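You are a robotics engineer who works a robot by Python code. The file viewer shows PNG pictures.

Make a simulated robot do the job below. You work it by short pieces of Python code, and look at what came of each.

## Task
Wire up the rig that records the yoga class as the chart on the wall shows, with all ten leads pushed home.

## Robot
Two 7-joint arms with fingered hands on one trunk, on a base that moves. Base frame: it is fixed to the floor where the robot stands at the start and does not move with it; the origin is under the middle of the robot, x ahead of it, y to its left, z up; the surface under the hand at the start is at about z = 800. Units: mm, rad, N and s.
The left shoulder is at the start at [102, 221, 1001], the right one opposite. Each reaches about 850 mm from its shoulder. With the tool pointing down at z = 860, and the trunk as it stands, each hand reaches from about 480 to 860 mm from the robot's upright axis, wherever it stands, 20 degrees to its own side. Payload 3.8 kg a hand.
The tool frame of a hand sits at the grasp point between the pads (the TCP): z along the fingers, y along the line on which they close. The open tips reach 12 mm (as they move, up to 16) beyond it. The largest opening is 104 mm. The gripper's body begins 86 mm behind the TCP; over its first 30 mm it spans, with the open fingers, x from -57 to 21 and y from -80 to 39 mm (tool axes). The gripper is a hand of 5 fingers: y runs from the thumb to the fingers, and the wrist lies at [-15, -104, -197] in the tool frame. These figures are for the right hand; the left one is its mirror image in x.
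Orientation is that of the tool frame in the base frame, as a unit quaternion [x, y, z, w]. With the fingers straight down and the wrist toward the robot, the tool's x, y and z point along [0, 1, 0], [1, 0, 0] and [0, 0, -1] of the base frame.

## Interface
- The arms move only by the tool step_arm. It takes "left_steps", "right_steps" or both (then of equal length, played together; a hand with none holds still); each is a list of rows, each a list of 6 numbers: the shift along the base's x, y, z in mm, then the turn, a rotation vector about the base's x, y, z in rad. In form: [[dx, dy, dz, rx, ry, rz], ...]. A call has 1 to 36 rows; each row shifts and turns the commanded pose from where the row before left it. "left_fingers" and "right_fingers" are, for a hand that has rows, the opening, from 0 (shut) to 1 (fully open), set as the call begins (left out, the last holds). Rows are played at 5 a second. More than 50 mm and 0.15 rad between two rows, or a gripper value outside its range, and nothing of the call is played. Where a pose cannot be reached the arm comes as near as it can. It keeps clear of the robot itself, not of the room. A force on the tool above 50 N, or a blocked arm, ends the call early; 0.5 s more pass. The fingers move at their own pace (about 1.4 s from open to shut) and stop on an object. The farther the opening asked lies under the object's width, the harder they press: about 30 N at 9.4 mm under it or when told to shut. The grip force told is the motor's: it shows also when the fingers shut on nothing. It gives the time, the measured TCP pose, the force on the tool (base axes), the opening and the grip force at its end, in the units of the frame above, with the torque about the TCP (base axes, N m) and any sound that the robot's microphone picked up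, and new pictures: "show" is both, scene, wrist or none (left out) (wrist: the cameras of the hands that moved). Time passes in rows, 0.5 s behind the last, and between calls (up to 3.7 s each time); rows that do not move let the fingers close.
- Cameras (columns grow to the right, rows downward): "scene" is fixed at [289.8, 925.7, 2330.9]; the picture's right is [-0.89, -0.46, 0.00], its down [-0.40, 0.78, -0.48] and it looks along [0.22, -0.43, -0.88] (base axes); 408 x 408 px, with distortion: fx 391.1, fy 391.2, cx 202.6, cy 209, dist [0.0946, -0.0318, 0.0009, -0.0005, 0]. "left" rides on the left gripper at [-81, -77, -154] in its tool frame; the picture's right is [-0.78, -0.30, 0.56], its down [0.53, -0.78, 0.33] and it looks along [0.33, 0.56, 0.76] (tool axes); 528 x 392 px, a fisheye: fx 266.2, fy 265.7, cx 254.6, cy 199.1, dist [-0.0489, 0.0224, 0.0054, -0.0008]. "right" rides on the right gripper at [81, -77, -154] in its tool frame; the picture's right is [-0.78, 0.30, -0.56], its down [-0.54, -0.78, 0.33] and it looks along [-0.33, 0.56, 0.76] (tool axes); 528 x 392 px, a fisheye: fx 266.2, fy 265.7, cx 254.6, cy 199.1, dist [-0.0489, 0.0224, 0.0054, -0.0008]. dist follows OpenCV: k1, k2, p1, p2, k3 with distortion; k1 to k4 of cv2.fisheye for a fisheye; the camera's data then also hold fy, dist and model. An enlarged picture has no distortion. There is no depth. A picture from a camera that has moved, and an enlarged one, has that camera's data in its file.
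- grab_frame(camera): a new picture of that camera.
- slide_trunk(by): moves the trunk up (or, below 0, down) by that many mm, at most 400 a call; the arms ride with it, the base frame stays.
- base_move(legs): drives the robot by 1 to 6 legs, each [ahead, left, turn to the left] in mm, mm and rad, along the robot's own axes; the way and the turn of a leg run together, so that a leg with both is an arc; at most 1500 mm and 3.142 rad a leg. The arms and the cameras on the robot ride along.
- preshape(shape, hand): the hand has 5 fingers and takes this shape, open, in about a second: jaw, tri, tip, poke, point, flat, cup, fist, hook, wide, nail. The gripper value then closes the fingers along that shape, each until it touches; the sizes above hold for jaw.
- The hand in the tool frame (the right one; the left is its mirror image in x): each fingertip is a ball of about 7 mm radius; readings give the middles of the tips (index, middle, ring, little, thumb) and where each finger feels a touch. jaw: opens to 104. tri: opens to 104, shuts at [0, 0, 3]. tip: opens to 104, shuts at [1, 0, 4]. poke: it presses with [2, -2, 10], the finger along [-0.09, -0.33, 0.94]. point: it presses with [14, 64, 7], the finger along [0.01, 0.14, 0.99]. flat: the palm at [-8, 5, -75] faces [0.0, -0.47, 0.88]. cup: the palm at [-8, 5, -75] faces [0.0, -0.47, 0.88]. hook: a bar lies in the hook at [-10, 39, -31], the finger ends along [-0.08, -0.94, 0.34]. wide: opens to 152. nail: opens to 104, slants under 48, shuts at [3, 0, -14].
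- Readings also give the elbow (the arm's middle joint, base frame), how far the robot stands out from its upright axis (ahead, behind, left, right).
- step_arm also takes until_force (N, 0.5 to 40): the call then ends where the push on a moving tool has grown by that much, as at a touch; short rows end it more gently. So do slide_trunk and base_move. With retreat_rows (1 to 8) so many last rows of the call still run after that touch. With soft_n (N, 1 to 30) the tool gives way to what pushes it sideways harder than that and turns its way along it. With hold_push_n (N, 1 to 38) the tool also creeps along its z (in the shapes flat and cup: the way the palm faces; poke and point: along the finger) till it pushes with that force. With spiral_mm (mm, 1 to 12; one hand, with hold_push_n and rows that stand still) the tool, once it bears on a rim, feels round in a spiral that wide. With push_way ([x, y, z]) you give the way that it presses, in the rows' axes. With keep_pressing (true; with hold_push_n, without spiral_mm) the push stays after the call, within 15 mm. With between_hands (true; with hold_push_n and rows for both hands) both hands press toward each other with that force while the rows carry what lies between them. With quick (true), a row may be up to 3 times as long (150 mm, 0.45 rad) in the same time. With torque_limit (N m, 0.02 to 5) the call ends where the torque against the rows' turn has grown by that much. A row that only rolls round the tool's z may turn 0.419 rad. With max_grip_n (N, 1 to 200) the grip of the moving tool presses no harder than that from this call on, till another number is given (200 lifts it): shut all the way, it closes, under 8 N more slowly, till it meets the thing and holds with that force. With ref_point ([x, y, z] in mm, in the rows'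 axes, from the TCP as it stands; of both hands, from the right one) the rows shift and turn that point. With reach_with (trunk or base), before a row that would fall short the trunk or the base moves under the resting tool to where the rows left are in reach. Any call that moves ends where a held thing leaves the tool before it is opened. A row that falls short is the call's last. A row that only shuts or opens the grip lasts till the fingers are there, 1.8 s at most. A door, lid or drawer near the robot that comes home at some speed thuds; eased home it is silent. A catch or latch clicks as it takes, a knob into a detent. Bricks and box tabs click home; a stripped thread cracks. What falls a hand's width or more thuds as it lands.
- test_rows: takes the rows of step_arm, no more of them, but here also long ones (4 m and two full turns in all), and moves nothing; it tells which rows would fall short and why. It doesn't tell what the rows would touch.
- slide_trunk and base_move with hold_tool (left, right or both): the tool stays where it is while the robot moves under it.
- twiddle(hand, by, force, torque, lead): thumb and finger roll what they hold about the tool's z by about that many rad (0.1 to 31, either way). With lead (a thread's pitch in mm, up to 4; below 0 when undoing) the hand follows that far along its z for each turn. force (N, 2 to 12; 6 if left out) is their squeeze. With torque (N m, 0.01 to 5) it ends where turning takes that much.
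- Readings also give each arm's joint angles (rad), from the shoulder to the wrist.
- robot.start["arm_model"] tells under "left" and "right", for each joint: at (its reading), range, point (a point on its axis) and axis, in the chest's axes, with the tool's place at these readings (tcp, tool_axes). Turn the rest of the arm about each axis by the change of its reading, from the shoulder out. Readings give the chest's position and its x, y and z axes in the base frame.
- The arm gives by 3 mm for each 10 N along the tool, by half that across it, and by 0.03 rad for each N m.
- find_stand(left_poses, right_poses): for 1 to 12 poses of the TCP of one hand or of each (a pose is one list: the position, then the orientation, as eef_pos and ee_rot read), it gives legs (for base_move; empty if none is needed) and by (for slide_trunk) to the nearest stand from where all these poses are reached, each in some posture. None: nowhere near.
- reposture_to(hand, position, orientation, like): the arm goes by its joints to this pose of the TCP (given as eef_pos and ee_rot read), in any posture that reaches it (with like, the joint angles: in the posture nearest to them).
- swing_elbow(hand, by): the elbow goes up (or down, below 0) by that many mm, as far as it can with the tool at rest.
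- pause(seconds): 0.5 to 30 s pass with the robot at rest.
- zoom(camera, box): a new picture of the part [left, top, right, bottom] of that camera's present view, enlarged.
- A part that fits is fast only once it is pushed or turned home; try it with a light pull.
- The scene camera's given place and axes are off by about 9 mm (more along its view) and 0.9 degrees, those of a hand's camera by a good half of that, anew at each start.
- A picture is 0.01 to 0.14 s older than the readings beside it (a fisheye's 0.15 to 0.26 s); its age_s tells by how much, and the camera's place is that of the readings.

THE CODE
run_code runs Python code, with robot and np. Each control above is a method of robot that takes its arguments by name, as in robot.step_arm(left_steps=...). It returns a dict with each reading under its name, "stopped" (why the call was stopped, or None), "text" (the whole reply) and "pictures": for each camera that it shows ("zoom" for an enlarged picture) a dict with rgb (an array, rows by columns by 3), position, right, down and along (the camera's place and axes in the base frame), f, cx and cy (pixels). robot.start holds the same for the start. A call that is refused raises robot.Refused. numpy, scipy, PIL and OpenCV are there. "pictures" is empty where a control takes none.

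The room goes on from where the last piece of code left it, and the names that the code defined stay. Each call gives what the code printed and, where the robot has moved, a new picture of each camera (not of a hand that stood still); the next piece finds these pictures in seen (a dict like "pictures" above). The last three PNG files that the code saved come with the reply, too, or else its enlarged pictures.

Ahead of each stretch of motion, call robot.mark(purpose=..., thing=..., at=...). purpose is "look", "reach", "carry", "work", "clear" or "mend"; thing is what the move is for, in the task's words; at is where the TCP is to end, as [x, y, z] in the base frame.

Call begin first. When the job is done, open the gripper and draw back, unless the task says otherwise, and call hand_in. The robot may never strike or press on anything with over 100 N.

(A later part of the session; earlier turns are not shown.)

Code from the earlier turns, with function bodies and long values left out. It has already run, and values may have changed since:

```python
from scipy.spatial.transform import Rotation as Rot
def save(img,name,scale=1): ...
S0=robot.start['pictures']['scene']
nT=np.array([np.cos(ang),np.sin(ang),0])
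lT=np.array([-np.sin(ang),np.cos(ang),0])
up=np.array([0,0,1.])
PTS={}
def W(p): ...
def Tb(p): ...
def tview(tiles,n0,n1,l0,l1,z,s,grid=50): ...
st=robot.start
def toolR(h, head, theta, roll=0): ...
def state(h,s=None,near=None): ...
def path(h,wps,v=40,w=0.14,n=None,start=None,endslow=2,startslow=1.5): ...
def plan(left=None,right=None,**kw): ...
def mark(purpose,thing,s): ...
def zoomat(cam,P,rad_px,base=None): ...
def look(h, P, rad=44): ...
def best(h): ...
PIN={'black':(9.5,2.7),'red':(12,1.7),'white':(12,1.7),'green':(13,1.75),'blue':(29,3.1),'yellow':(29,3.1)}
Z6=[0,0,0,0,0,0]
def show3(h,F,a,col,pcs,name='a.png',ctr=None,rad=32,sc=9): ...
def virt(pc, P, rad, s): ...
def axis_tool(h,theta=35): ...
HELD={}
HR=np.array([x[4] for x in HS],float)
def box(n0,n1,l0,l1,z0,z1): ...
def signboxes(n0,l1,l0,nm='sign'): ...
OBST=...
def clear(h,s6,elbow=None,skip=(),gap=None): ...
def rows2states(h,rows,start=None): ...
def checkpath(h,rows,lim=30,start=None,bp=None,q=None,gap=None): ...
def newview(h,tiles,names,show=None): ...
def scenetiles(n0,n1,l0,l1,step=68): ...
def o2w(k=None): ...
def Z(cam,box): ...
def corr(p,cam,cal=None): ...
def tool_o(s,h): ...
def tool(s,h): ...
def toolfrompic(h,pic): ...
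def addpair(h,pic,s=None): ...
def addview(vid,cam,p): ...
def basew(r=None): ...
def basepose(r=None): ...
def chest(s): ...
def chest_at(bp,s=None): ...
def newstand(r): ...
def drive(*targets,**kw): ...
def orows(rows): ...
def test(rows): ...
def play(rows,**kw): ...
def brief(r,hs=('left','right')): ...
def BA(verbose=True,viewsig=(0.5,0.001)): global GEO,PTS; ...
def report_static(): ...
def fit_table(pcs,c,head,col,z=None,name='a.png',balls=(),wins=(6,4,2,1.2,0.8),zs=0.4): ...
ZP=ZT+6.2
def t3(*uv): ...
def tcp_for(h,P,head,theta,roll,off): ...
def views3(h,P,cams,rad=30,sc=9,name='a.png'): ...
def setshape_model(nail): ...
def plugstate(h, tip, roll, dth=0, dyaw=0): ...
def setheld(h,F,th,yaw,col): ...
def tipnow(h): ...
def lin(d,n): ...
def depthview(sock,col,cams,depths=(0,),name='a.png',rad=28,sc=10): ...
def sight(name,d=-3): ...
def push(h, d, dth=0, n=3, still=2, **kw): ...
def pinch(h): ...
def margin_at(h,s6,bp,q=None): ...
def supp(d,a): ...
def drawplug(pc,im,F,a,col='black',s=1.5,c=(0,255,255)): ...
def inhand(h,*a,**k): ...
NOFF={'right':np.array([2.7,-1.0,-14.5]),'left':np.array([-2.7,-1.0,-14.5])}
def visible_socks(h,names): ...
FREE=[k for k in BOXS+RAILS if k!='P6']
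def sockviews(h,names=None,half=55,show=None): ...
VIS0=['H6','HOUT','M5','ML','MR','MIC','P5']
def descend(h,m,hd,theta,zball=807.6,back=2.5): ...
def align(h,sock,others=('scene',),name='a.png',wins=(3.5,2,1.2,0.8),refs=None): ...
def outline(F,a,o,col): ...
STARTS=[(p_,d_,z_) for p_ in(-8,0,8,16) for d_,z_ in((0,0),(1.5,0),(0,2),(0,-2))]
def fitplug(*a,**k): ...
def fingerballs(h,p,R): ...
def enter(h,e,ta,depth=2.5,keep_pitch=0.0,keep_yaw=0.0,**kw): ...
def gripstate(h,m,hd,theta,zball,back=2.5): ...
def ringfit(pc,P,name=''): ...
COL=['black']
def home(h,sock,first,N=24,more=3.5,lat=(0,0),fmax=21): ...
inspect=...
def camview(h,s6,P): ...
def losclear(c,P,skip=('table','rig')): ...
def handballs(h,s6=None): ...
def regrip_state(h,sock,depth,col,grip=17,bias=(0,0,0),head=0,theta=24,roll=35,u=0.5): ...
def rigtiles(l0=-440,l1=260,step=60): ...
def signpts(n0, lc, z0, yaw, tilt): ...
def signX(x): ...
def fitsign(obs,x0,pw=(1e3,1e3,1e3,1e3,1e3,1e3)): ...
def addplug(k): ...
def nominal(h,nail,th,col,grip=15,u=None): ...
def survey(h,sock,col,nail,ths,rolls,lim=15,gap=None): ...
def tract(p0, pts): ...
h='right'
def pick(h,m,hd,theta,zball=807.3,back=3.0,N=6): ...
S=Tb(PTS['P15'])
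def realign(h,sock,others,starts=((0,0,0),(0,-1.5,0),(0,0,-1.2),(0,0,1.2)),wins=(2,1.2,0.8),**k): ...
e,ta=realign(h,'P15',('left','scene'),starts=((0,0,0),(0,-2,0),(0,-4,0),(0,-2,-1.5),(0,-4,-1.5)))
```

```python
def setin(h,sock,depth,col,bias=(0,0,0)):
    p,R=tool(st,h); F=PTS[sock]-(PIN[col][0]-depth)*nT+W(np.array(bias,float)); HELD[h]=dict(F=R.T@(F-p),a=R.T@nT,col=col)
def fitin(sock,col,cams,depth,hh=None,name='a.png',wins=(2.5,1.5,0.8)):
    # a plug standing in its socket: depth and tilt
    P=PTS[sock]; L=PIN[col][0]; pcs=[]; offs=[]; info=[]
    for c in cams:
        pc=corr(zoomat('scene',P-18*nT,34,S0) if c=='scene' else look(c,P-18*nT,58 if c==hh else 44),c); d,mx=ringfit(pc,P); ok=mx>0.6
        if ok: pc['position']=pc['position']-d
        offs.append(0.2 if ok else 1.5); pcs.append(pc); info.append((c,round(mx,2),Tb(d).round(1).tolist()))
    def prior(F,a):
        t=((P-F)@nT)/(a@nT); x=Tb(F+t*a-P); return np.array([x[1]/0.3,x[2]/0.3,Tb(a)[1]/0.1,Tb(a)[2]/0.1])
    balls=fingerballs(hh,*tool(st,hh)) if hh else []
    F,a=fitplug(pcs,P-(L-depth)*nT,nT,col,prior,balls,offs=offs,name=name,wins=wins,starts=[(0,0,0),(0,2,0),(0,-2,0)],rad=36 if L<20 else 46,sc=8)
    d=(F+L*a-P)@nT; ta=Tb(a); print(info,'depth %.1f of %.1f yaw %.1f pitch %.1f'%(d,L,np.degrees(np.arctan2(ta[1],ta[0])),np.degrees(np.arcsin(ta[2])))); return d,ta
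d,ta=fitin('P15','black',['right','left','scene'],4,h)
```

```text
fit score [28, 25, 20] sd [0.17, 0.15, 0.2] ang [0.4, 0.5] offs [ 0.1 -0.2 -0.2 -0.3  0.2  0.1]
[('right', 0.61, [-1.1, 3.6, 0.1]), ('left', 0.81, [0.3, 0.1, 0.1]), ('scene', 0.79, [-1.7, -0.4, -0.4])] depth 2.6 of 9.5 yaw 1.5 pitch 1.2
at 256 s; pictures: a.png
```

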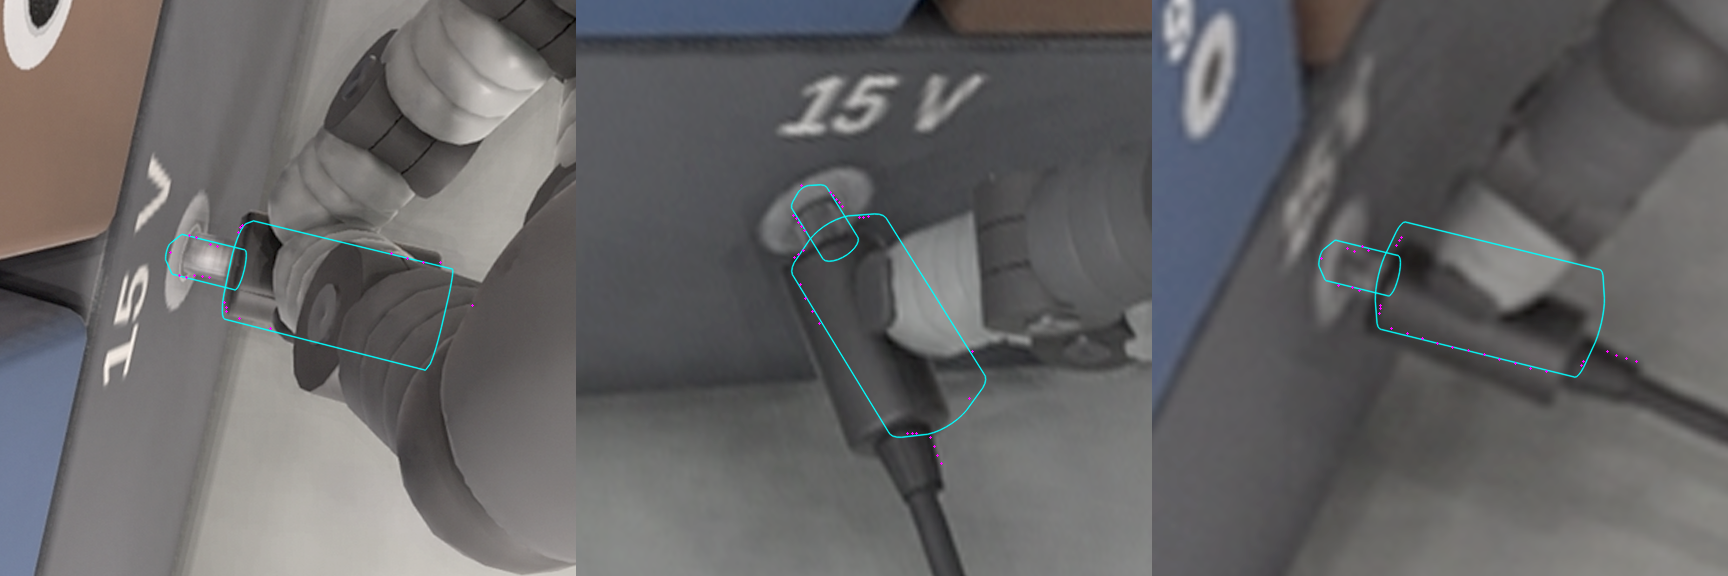

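```python
sg=regrip_state(h,'P15',3.0,'black',16,(-0.8,3.7,0.1),-0.5,37,30,0.3); s0=np.array([993.4,-335.1,840.7,-1.3,37.5,30.]); print(sg)
mark('mend','black plug: grip anew on its axis',sg)
mid=s0+[-5,-2,2,0,0,0]
rows=path(h,[mid],start=s0,n=1)+path(h,[sg],start=mid,n=3)+[Z6]*2
r=play({'right_steps':rows},right_fingers=0.21); print('pinch-S',pinch(h)-S)
d,ta=fitin('P15','black',['right','left','scene'],3,h)
```

```text
[ 982.9 -332.   837.5   -0.5   37.    30. ]
t=257.2 stopped=None base=[ 288.5 -139.7   -1.2]
 right [ 982.2 -331.8  835.6   -0.6   37.    29.9] F=[0.1 0.2 0. ] gap=22.3 grip=0.1 q=[1.29, 0.59, -1.16, 1.4, 0.68, -1.39, 2.68]
pinch-S [-24.9   3.   -2. ]
fit score [54, 52, 50] sd [0.17, 0.14, 0.2] ang [0.2, 0.4] offs [-0.2 -0.1  0.2  0.2 -0.1  0.2]
[('right', 0.78, [0.3, 2.9, 0.4]), ('left', 0.8, [-0.3, 1.0, -1.3]), ('scene', 0.75, [-1.6, -0.5, -0.3])] depth 2.0 of 9.5 yaw 3.0 pitch -0.1
at 257 s; pictures: scene, right, a.png
```

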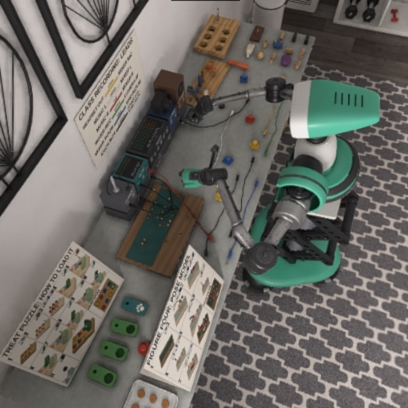

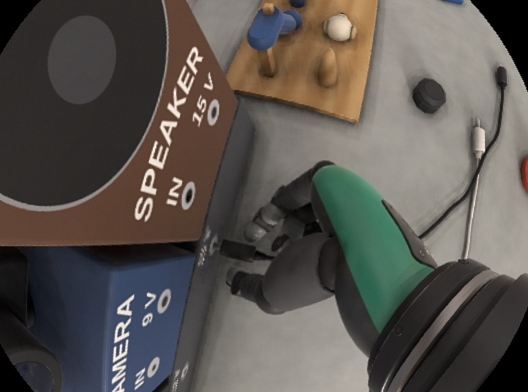

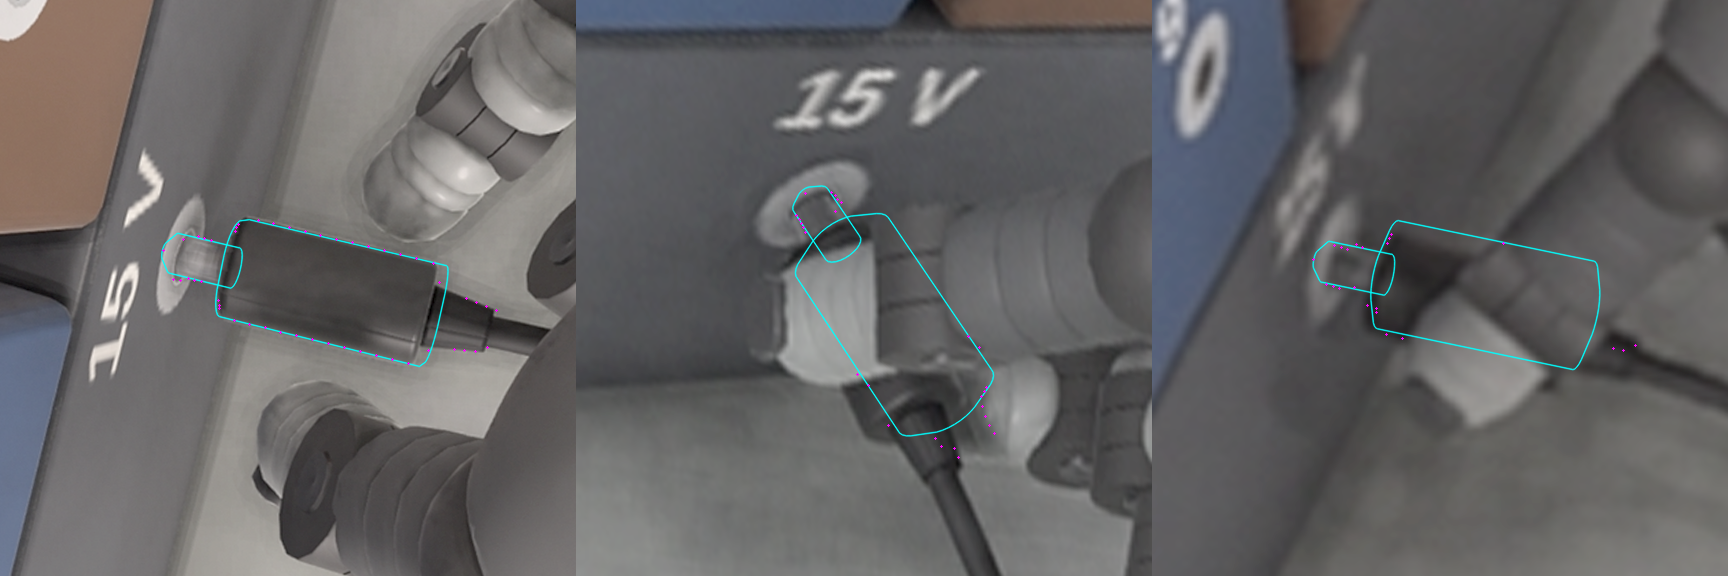

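```python
def fitin(sock,col,cams,depth,hh=None,name='a.png',wins=(2,1.2,0.8),pitches=(0,5,10)):
    P=PTS[sock]; L=PIN[col][0]; pcs=[]; offs=[]; info=[]; D={}
    for c in cams:
        pc=corr(zoomat('scene',P-18*nT,34,S0) if c=='scene' else look(c,P-18*nT,58 if c==hh else 44),c); d,mx=ringfit(pc,P); ok=mx>0.6
        if ok: pc['position']=pc['position']-d
        D[c]=Tb(d) if ok else np.zeros(3); offs.append(0.3 if ok else 1.5); pcs.append(pc); info.append((c,round(mx,2),Tb(d).round(1).tolist()))
    def prior(F,a):
        t=((P-F)@nT)/(a@nT); x=Tb(F+t*a-P); return np.array([x[1]/0.4,x[2]/0.4,Tb(a)[1]/0.12,Tb(a)[2]/0.15])
    balls=[(c-W(D[hh]),r_) for c,r_ in fingerballs(hh,*tool(st,hh))] if hh else []
    F,a=fitplug(pcs,P-(L-depth)*nT,nT,col,prior,balls,offs=offs,name=name,wins=wins,starts=[(p_,dd,-np.radians(p_)*(14+L-depth)) for p_ in pitches for dd in(-1.5,0,1.5)],rad=36 if L<20 else 46,sc=8)
    d=(F+L*a-P)@nT; ta=Tb(a); print(info,'depth %.1f of %.1f yaw %.1f pitch %.1f'%(d,L,np.degrees(np.arctan2(ta[1],ta[0])),np.degrees(np.arcsin(ta[2]))))
    if hh:
        pm=W(pinch(hh)-D[hh]); g=(F-pm)@a; off=Tb(F-g*a-pm); print('pinch is %.1f from the front; axis - pinch'%g,off,'in tool',tool(st,hh)[1].T@W(off))
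    return d,ta
d,ta=fitin('P15','black',['right','left','scene'],3,h)
```

```text
fit score [73, 73, 73, 73] sd [0.22, 0.2, 0.26] ang [0.2, 0.4] offs [ 0.1 -0.2 -0.  -0.2  0.   0.2]
[('right', 0.78, [0.3, 2.9, 0.4]), ('left', 0.81, [-0.3, 1.0, -1.3]), ('scene', 0.75, [-1.7, -0.5, -0.3])] depth 3.1 of 9.5 yaw 1.7 pitch 8.6
pinch is 18.9 from the front; axis - pinch [ 0.2 -0.9 -1.4] in tool [-0.3  1.4  0.7]
at 257 s; pictures: a.png
```

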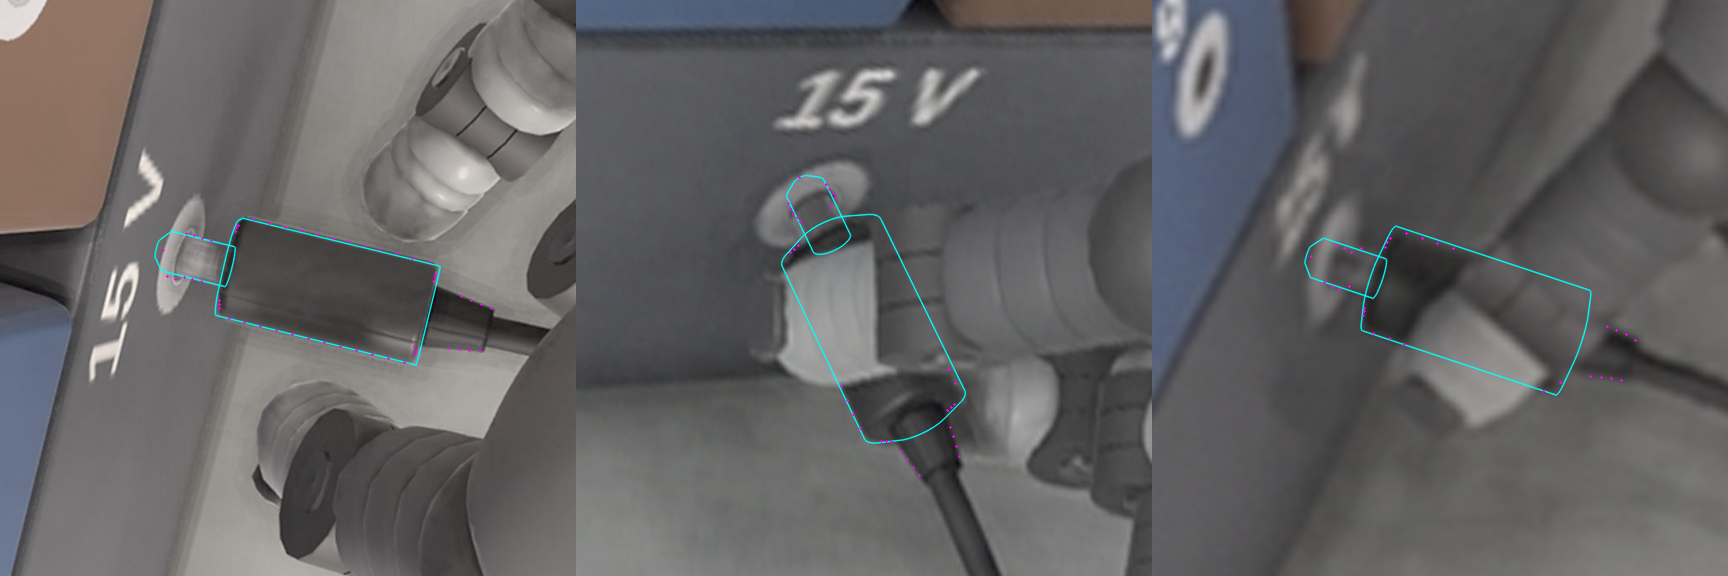

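```python
mark('work','black lead: press home in the rail 15 V',state(h)+[7,0,3,0,0,0])
r=play({'right_steps':[Z6]*2+lin([2,0.3,3.4],2)+lin([11,0,0],4)+[Z6]*2},right_fingers=0.0,max_grip_n=24); print('pinch-S',pinch(h)-S)
d,ta=fitin('P15','black',['right','left','scene'],8.5,h,pitches=(0,4))
```

```text
t=259.7 stopped=None base=[ 288.4 -139.7   -1.2]
 right [ 988.2 -334.2  837.9   -1.1   36.4   29.9] F=[-16.   -2.4  -0.1] gap=7.1 grip=24.1 q=[1.31, 0.56, -1.15, 1.34, 0.68, -1.39, 2.65]
 right_touch: [[-0.5, 7.8, 4.6], None, None, None, [-3.8, -4.4, 1.9]]
pinch-S [-20.6  -0.   -1.1]
fit score [30, 29, 28, 27] sd [0.23, 0.21, 0.28] ang [0.4, 0.9] offs [ 0.1  0.1  0.  -0.3  0.1 -0.1]
[('right', 0.77, [-0.8, 3.6, 0.2]), ('left', 0.79, [0.9, 2.2, -1.7]), ('scene', 0.78, [-1.7, -0.4, -0.3])] depth 10.5 of 9.5 yaw -2.4 pitch 1.1
pinch is 20.7 from the front; axis - pinch [0.2 4.5 1.3] in tool [-0.6 -4.5  0.9]
at 260 s; pictures: scene, right, a.png
```

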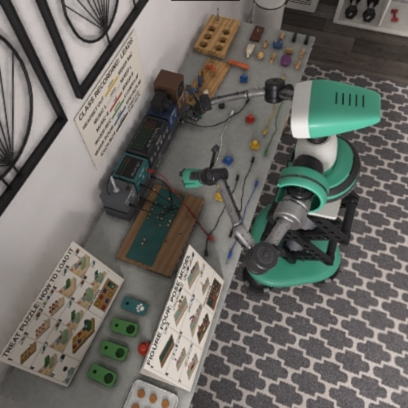

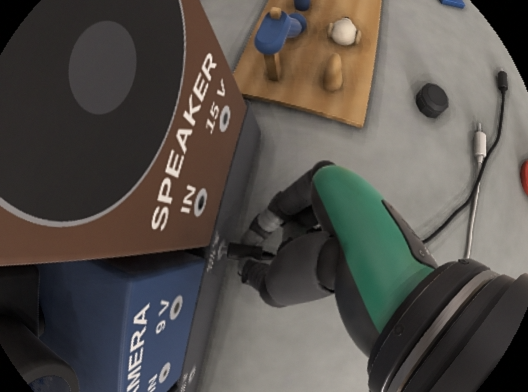

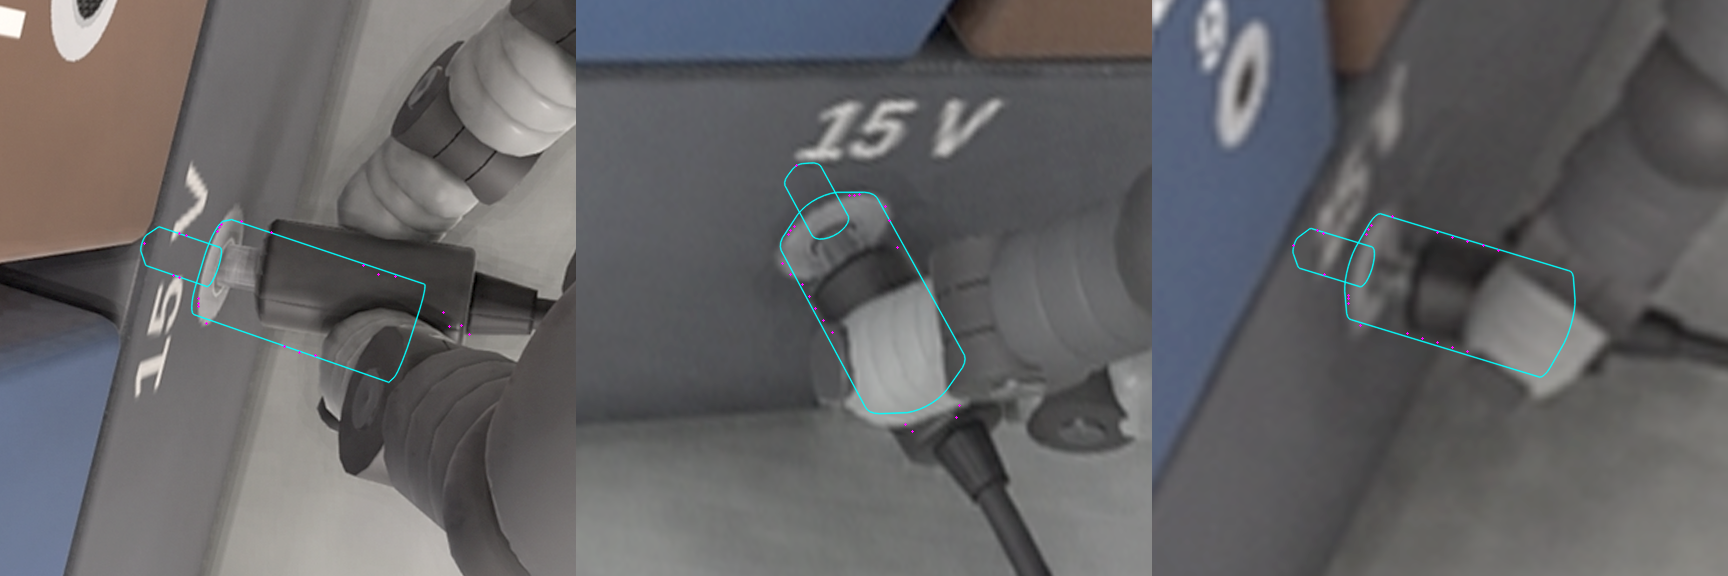

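```python
src=inspect.getsource(fitin).replace("pitches=(0,5,10))","pitches=(0,5,10),yaw=0)").replace("F,a=fitplug(pcs,P-(L-depth)*nT,nT,","a0=dirv(yaw); F,a=fitplug(pcs,P-(L-depth)*a0,a0,")
exec(src)
d,ta=fitin('P15','black',['right','left','scene'],3.8,h,pitches=(0,4,8),yaw=9)
```

```text
fit score [65, 65, 65, 64] sd [0.21, 0.2, 0.26] ang [0.2, 0.4] offs [ 0.1 -0.3  0.2  0.  -0.3  0.1]
[('right', 0.77, [-0.8, 3.6, 0.2]), ('left', 0.79, [0.9, 2.2, -1.7]), ('scene', 0.78, [-1.7, -0.4, -0.3])] depth 3.9 of 9.5 yaw 6.8 pitch 6.3
pinch is 14.5 from the front; axis - pinch [-0.   0.9 -0.8] in tool [-0.7 -0.4  0.9]
at 260 s; pictures: a.png
```

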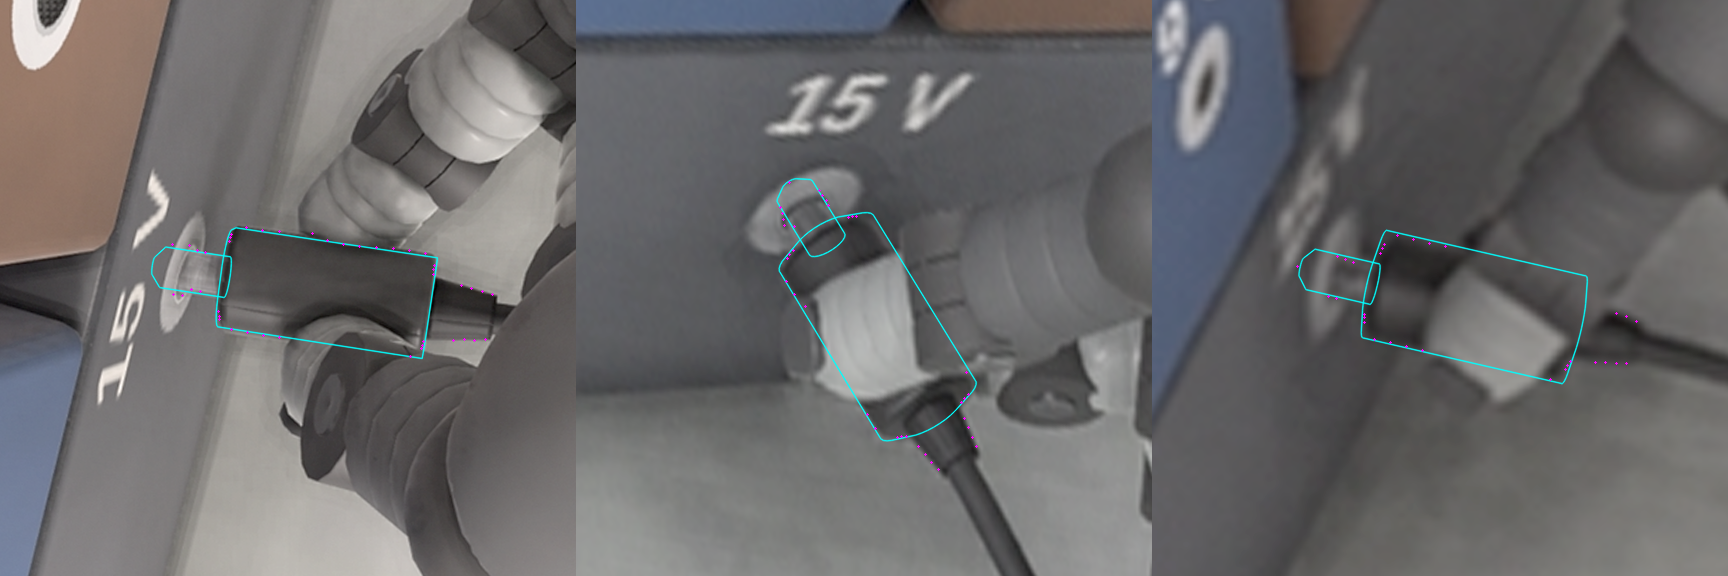

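```python
def twist(h,d,dyaw=0,dpitch=0,n=3,still=2,then=(),**kw):
    # shift the pinch by d and turn the hand about it (dpitch>0 = nose up)
    p,R=tool(st,h); ft=np.array(st[h+'_fingertips']); m=R@((ft[0]+ft[4])/2); rv=(-lT*np.radians(dpitch)+up*np.radians(dyaw))/n; rows=[]
    for i in range(n):
        m2=Rot.from_rotvec(rv).apply(m); rows.append(list(W(np.array(d,float)/n)-(m2-m))+list(rv)); m=m2
    return play({h+'_steps':rows+list(then)+[Z6]*still},**kw)
mark('mend','black plug: square it in the rail 15 V',state(h)+[0,2,2,0,0,0])
r=twist(h,[-3,1.2,2.2],-4.5,-2.5,n=3); print('pinch-S',pinch(h)-S)
d,ta=fitin('P15','black',['right','left','scene'],5,h,pitches=(0,4),yaw=1)
```

```text
t=260.8 stopped=None base=[ 288.7 -139.6   -1.2]
 right [ 988.8 -330.8  840.8   -6.6   34.    30. ] F=[-10.4  -1.7  -1.3] gap=7.1 grip=23.8 q=[1.33, 0.52, -1.14, 1.29, 0.69, -1.46, 2.69]
 right_touch: [[0.4, 8.0, 3.6], None, None, None, [-1.0, -4.7, 2.5]]
pinch-S [-18.3   3.1   3. ]
fit score [56, 45, 45, 43] sd [0.22, 0.2, 0.29] ang [0.2, 0.5] offs [ 0.   0.2  0.6 -0.  -0.4  0.3]
[('right', 0.61, [-0.8, 3.6, 0.2]), ('left', 0.61, [0.9, 2.2, -1.7]), ('scene', 0.61, [-1.7, -0.4, -0.3])] depth 6.6 of 9.5 yaw -1.9 pitch -3.6
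pinch is 14.7 from the front; axis - pinch [-0.1  1.3 -1.5] in tool [-1.3 -0.3  1.5]
at 261 s; pictures: scene, right, a.png
```

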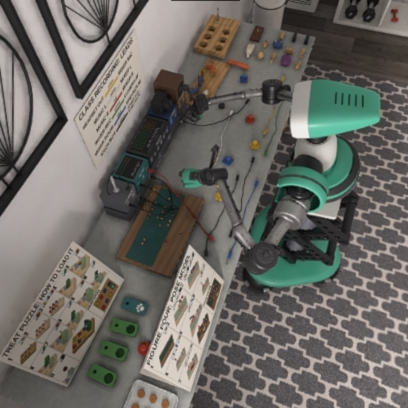

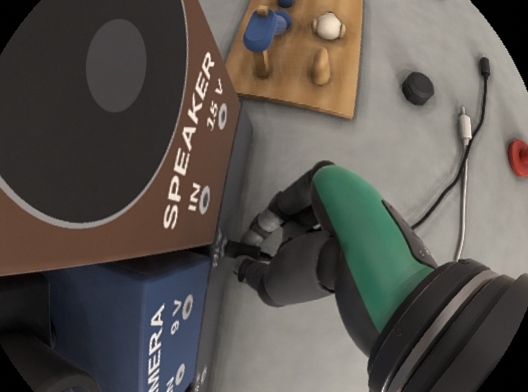

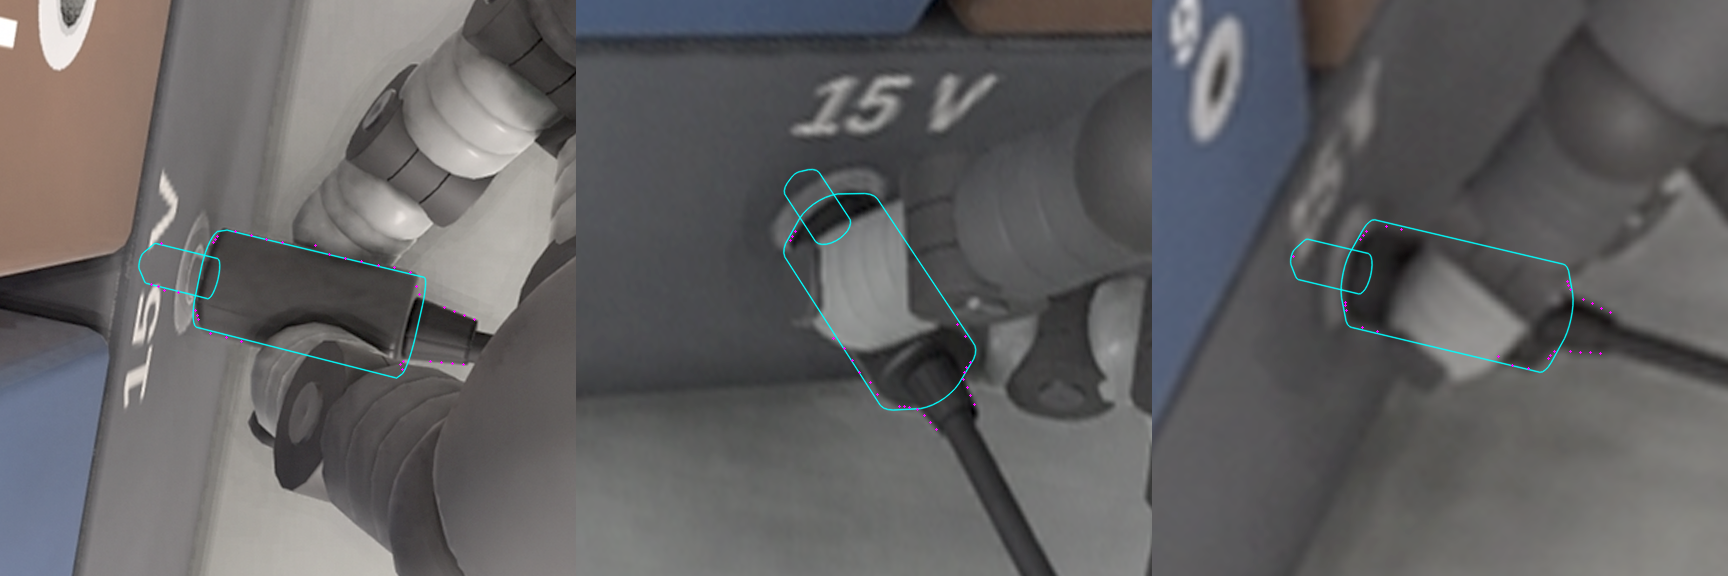

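```python
mark('work','black lead: press home in the rail 15 V',state(h)+[3,0,0,0,0,0])
r=push(h,[5,-0.4,-1.0],n=2); print('pinch-S',pinch(h)-S)
d,ta=fitin('P15','black',['right','left','scene'],9,h,pitches=(-3,2),yaw=0)
```

```text
t=261.8 stopped=None base=[ 288.4 -139.7   -1.2]
 right [ 992.1 -330.7  840.4   -6.4   34.    30.1] F=[-13.5  -0.9  -0.1] gap=7.3 grip=23.7 q=[1.33, 0.51, -1.14, 1.27, 0.69, -1.45, 2.68]
 right_touch: [[-0.1, 7.6, 3.9], None, None, None, [-1.5, -5.4, 2.0]]
 heard: snap
pinch-S [-15.    3.2   2.6]
fit score [43, 42, 42, 41] sd [0.22, 0.2, 0.29] ang [0.2, 0.5] offs [-0.8  0.1  1.  -0.1  0.3  0.9]
[('right', 0.61, [-0.8, 3.6, 0.2]), ('left', 0.61, [0.9, 2.2, -1.7]), ('scene', 0.61, [-1.7, -0.4, -0.3])] depth 9.2 of 9.5 yaw -1.1 pitch -3.8
pinch is 14.0 from the front; axis - pinch [-0.1  0.7 -1.3] in tool [-0.9  0.1  1.1]
at 262 s; pictures: scene, a.png
```

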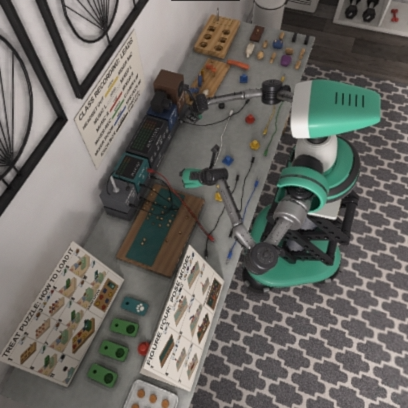

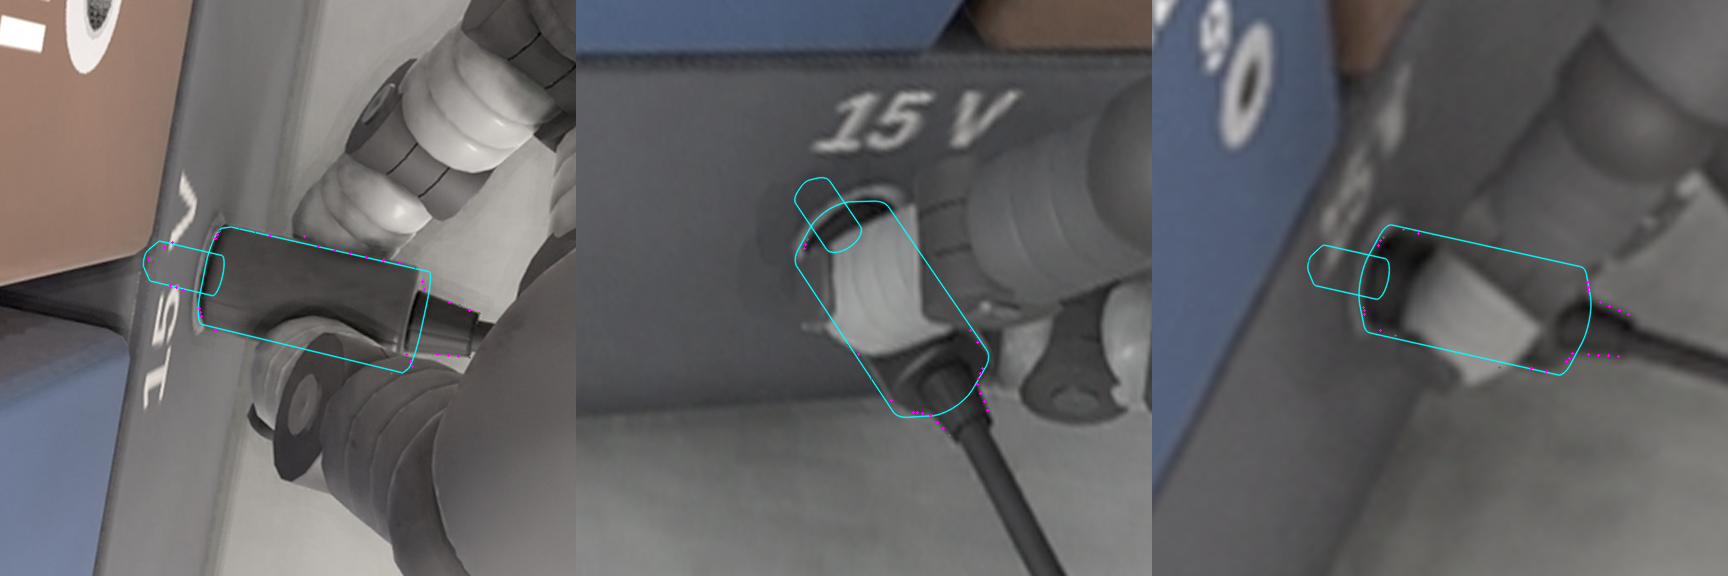

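```python
def idle(h,z=1010):
    bp=basepose(); sg=1 if h=='left' else -1; return np.array([bp[0]+480,bp[1]+sg*215,z,-sg*78,24,0])
def finish(h,sock,what,pull=9.0,end=None,other=None,gap=0.19,via=None):
    s=state(h); mark('work',what+': light pull to check',s+[-4,0,0,0,0,0])
    r=play({h+'_steps':lin([-pull,0,0],3)+[Z6]*2})
    s=state(h); R0=toolR(h,s[3],0,s[5]); u=-Tb(R0[:,2]); end=idle(h) if end is None else np.array(end,float)
    w1=s+np.r_[20*u+[-8,0,0],0,0,0]; w2=s+np.r_[60*u+[-50,0,25],0,0,0]; w2[3:]+=0.15*(end[3:]-s[3:])
    wp={h:[w1,w2]+(via or [])+[end]}
    if other is not None: wp['left' if h=='right' else 'right']=other
    rows=plan(**wp); rows={k:[Z6]+v for k,v in rows.items()}
    setshape_model(st[h+'_shape']=='nail'); checkpath(h,rows[h+'_steps'],gap=20,lim=15)
    if not test(rows): return rows
    mark('clear',what,end); r=play(rows,**{h+'_fingers':gap})
    for L_ in (FREE,VIS0):
        if sock in L_: L_.remove(sock)
    addplug(sock); return None
finish('right','P15','black lead in the rail 15 V',pull=9.5)
tiles=scenetiles(600,1020,-850,-200,90); save(tview(tiles,600,1020,-850,-200,806,1.6),'b.png')
d,ta=fitin('P15','black',['right','left'],9.5,None,pitches=(0,),yaw=0)
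```

```text
t=263.1 stopped=None base=[ 288.8 -139.6   -1.2]
 right [ 989.1 -329.9  839.7   -6.2   34.2   30.1] F=[ 0.   0.9 -0.3] gap=7.4 grip=23.9 q=[1.33, 0.53, -1.17, 1.31, 0.7, -1.45, 2.71]
 right_touch: [[1.8, 7.3, 4.2], None, None, None, [1.1, -6.4, 2.8]]
right rows 16 joint margin 0.23 {'rig': (8.8, 'ttip', 1), 'speaker': (12.0, 'tip', 1), 'cam': (14.8, 'ttip', 1)}
test [16] ['every row is in reach']
t=267.9 stopped=None base=[ 288.6 -139.6   -1.2]
 right [ 766.9 -355.2 1010.5   77.9   24.1   -0.1] F=[ 0.1  0.6 -0.7] gap=19.8 grip=0.1 q=[1.39, 1.42, -0.95, 2.29, 1.29, -1.17, 1.25]
fit score [37, 36, 35] sd [0.35, 0.22, 0.3] ang [0.3, 0.5] offs [ 0.2  0.2  0.1 -0.2]
[('right', 0.61, [-0.8, 3.6, 0.2]), ('left', 0.61, [0.9, 2.2, -1.7])] depth 8.4 of 9.5 yaw 1.1 pitch 0.6
at 268 s; pictures: scene, right, b.png, a.png
```

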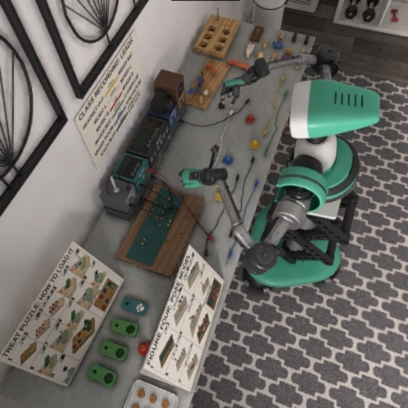

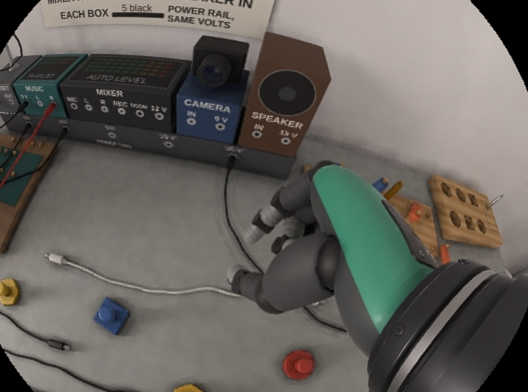

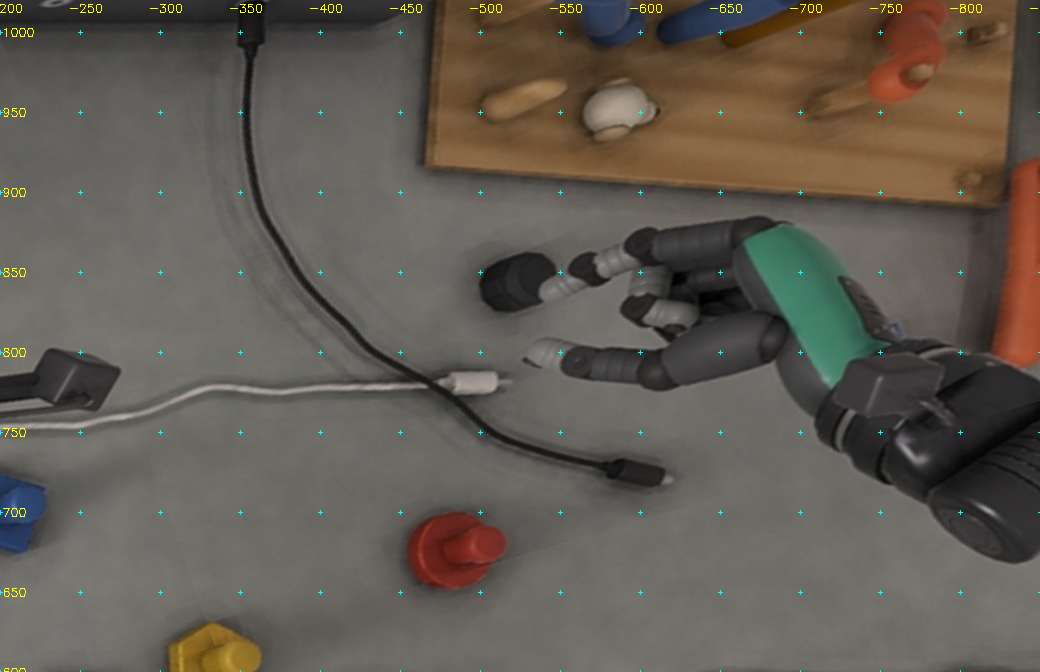

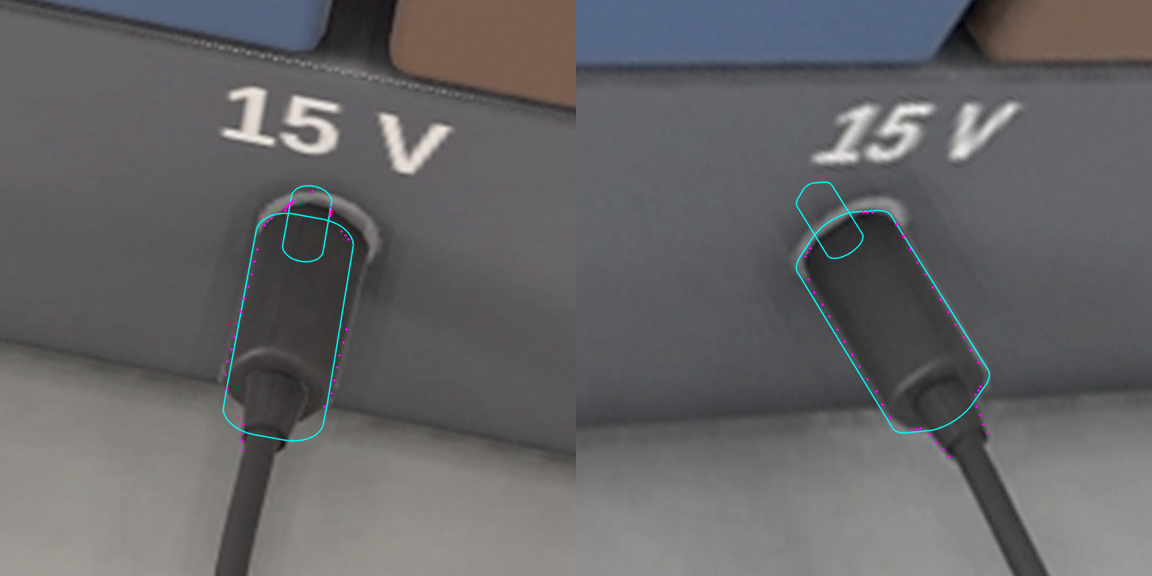

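```python
SCN=Tb(corr(S0,'scene')['position'])
def rayclear(c,P,h,s6):
    X=handballs(h,s6); d=c-P; D=np.linalg.norm(d); d=d/D; t=(X-P)@d; dist=np.linalg.norm(np.cross(X-P,d),axis=1)-HR; dist[(t<0)|(t>D)]=99; i=dist.argmin(); return round(float(dist[i]),1)
def viewreport(h,sock,col,nail,th,rolls,si,stand=-6):
    o='left' if h=='right' else 'right'; H0=HELD.get(h); HELD[h]=nominal(h,nail,th,col); S=Tb(PTS[sock]); L=PIN[col][0]
    setshape_model(st[o+'_shape']=='nail'); c,D,uv,occ=camview(o,si,PTS[sock]-10*nT); setshape_model(nail)
    ang=lambda c:round(float(np.degrees(np.arctan2(c[1]-S[1],c[2]-S[2]))))
    print('idle cam',c.round(),'D %.0f'%D,'uv',uv.round(),'own-hand gap %.0f'%occ,'angle',ang(c),'los %.0f'%losclear(c,S+[-10,0,0],skip=('table','rig','speaker','cam','headset')),'| scene angle',ang(SCN))
    for ro in rolls:
        s6=plugstate(h,S+[stand,0,0],ro); co=camview(h,s6,PTS[sock])[0]; pts=[S+[stand,0,0],S+[stand-min(L,14),0,0]]
        print(' roll',ro,'own angle',ang(co),'ahead %.0f'%(co[0]-S[0]),'scene tip/base',[rayclear(SCN,P,h,s6) for P in pts],'idle tip/base',[rayclear(c,P,h,s6) for P in pts],{k:v for k,v in clear(h,plugstate(h,S+[L,0,0],ro)).items() if v[0]<12 and k!='rig'})
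    HELD[h]=H0
viewreport('left','S15','black',True,22,(-10,0,10,20,35),[765,-985,1010,78,24,0])
m5,hd5=fit_table([corr(zoomat('scene',W([724,-598,ZP]),34,S0),'scene')],(724,-598),-103,'black')
ql=np.array(st['left_joint angles'])
for bp in ((285,-760),(285,-700),(260,-700)):
    print(bp,margin_at('left',tcp_for('left',[m5[0],m5[1],807.3],hd5,24,0,NOFF['left']),bp,q=ql),margin_at('left',[1003,-412,888,0,22,10],bp,q=ql))
```

```text
idle cam [ 693. -957. 1184.] D 687 uv [  7. 106.] own-hand gap 99 angle -63 los -4 | scene angle 42
 roll -10 own angle -35 ahead -10 scene tip/base [6.5, -2.0] idle tip/base [-4.8, -12.4] {'speaker': (6.2, 'iDIP'), 'model': (-18.4, 't')}
 roll 0 own angle -25 ahead -10 scene tip/base [10.3, 3.6] idle tip/base [-2.9, -9.2] {'speaker': (6.2, 'iDIP'), 'model': (-15.6, 't')}
 roll 10 own angle -15 ahead -10 scene tip/base [11.7, 3.0] idle tip/base [-0.6, -4.7] {'speaker': (6.2, 'iDIP'), 'model': (-11.4, 't')}
 roll 20 own angle -5 ahead -10 scene tip/base [8.7, -0.1] idle tip/base [-2.0, -9.1] {'speaker': (6.2, 'iDIP'), 'model': (-3.9, 't')}
 roll 35 own angle 10 ahead -10 scene tip/base [8.4, -0.3] idle tip/base [3.2, 0.0] {'speaker': (6.2, 'iDIP'), 'model': (2.9, 'tIP')}
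fit score [27] sd [0.2, 0.4, 0.43] ang [0.5, 0.8] offs [-0.  0.]
plug centre [ 724.2 -596.4  806.3] heading -102.7 pitch -0.1
(285, -760) (0.3, [1.83, 1.32, -2.13, 2.21, 0.95, -0.46, 1.1], [442.0, -261.0, 1100.0]) (0.64, [1.89, 0.59, -1.93, 1.01, 1.22, -1.31, 2.23], [602.0, -396.0, 1131.0])
(285, -700) (0.29, [1.95, 1.08, -2.26, 2.23, 0.65, -0.5, 1.57], [502.0, -230.0, 1120.0]) (0.64, [1.89, 0.5, -1.92, 1.03, 1.22, -1.37, 2.33], [614.0, -361.0, 1133.0])
(260, -700) (0.37, [1.82, 1.07, -2.09, 2.14, 0.79, -0.51, 1.41], [482.0, -233.0, 1103.0]) (0.65, [1.85, 0.38, -1.92, 0.8, 1.26, -1.33, 2.22], [602.0, -393.0, 1124.0])
at 268 s; pictures: a.png
```

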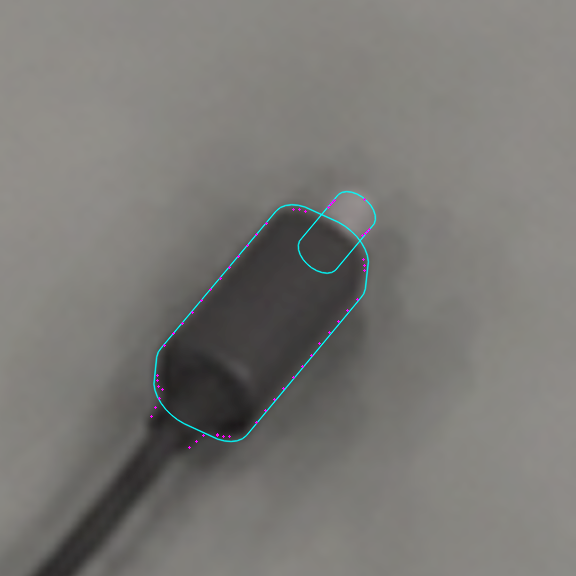

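```python
OBST['model']=box(895,1040,-830,-490,790,930); OBST['modelb']=box(895,1040,-830,-462,790,818)
def hover(h,m,hd,col,theta=24,fingers=0.21,other=None,via=None,socks=True):
    s=gripstate(h,m,hd,theta,838); setshape_model(st[h+'_shape']=='nail')
    s0=state(h,near=hd); wp={h:(via if via is not None else ([s+[0,0,55,0,0,0]] if np.linalg.norm(s0[:2]-s[:2])>60 else []))+[s]}
    if other is not None: wp['left' if h=='right' else 'right']=other
    rows=plan(**wp); checkpath(h,rows[h+'_steps'],gap=25,lim=15)
    if not test(rows): return None,None
    r=play(rows,**{h+'_fingers':fingers})
    if socks:
        for c in ('left','right'): sockviews(c,FREE)
        BA(False)
    pc=look(h,W(m),44 if PIN[col][0]<20 else 60); p,R=tool(st,h); COL[0]=col
    return fit_table([corr(pc,h)],m[:2],hd,col,balls=fingerballs(h,p,R))
h='left'; mark('reach','black lead for the speaker, second plug',np.array([724,-594,797.]))
r=drive((283,-705))
m2,hd2=hover(h,m5,hd5,'black')
```

```text
t=271.5 stopped=None base=[ 293.6 -693.9    1.2]
 left [ 764.8 -464.9 1008.8  -76.    24.     0. ] F=[-1.5  0.4 -0.2] gap=20.5 grip=0.0 q=[1.69, 1.47, -1.26, 2.31, 1.31, -1.13, 1.27]
 right [ 776.5 -893.5 1009.9   79.6   23.9   -0. ] F=[ 0.2  0.4 -0.4] gap=19.8 grip=0.1 q=[1.39, 1.42, -0.95, 2.29, 1.29, -1.16, 1.25]
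left rows 9 joint margin 0.15 {}
test [9] ['every row is in reach']
t=273.8 stopped=None base=[ 293.6 -693.8    1.2]
 left [ 724.7 -597.9  829.6 -102.8   23.8    0.2] F=[-0.5  0.3 -0.1] gap=21.4 grip=0.1 q=[1.35, 1.19, -1.51, 2.29, 0.87, -0.75, 1.2]
L20 {'S15': [4.0, 0.2]}
R21 {'SIN': [0.6, 1.4], 'S15': [0.7, 1.5]}
GEO [ 133.2 1165.4 1008.7  901.3  835.4] cost 129.9 stands [[0.7, 2.4, -0.2], [-0.5, 0.1, -2.0]] +- [2.6 3.1 4.1] last views {'L20': [0.2, -0.3, 0.1, 0.2, 0.3, 0.4], 'R21': [-0.2, 0.2, -0.1, -0.1, -0.5, -0.5]}
fit score [35] sd [0.18, 0.1, 0.4] ang [0.4, 0.9] offs [0. 0.]
plug centre [ 725.3 -595.7  806.3] heading -102.6 pitch 0.2
at 274 s; pictures: scene, right, left, a.png
```

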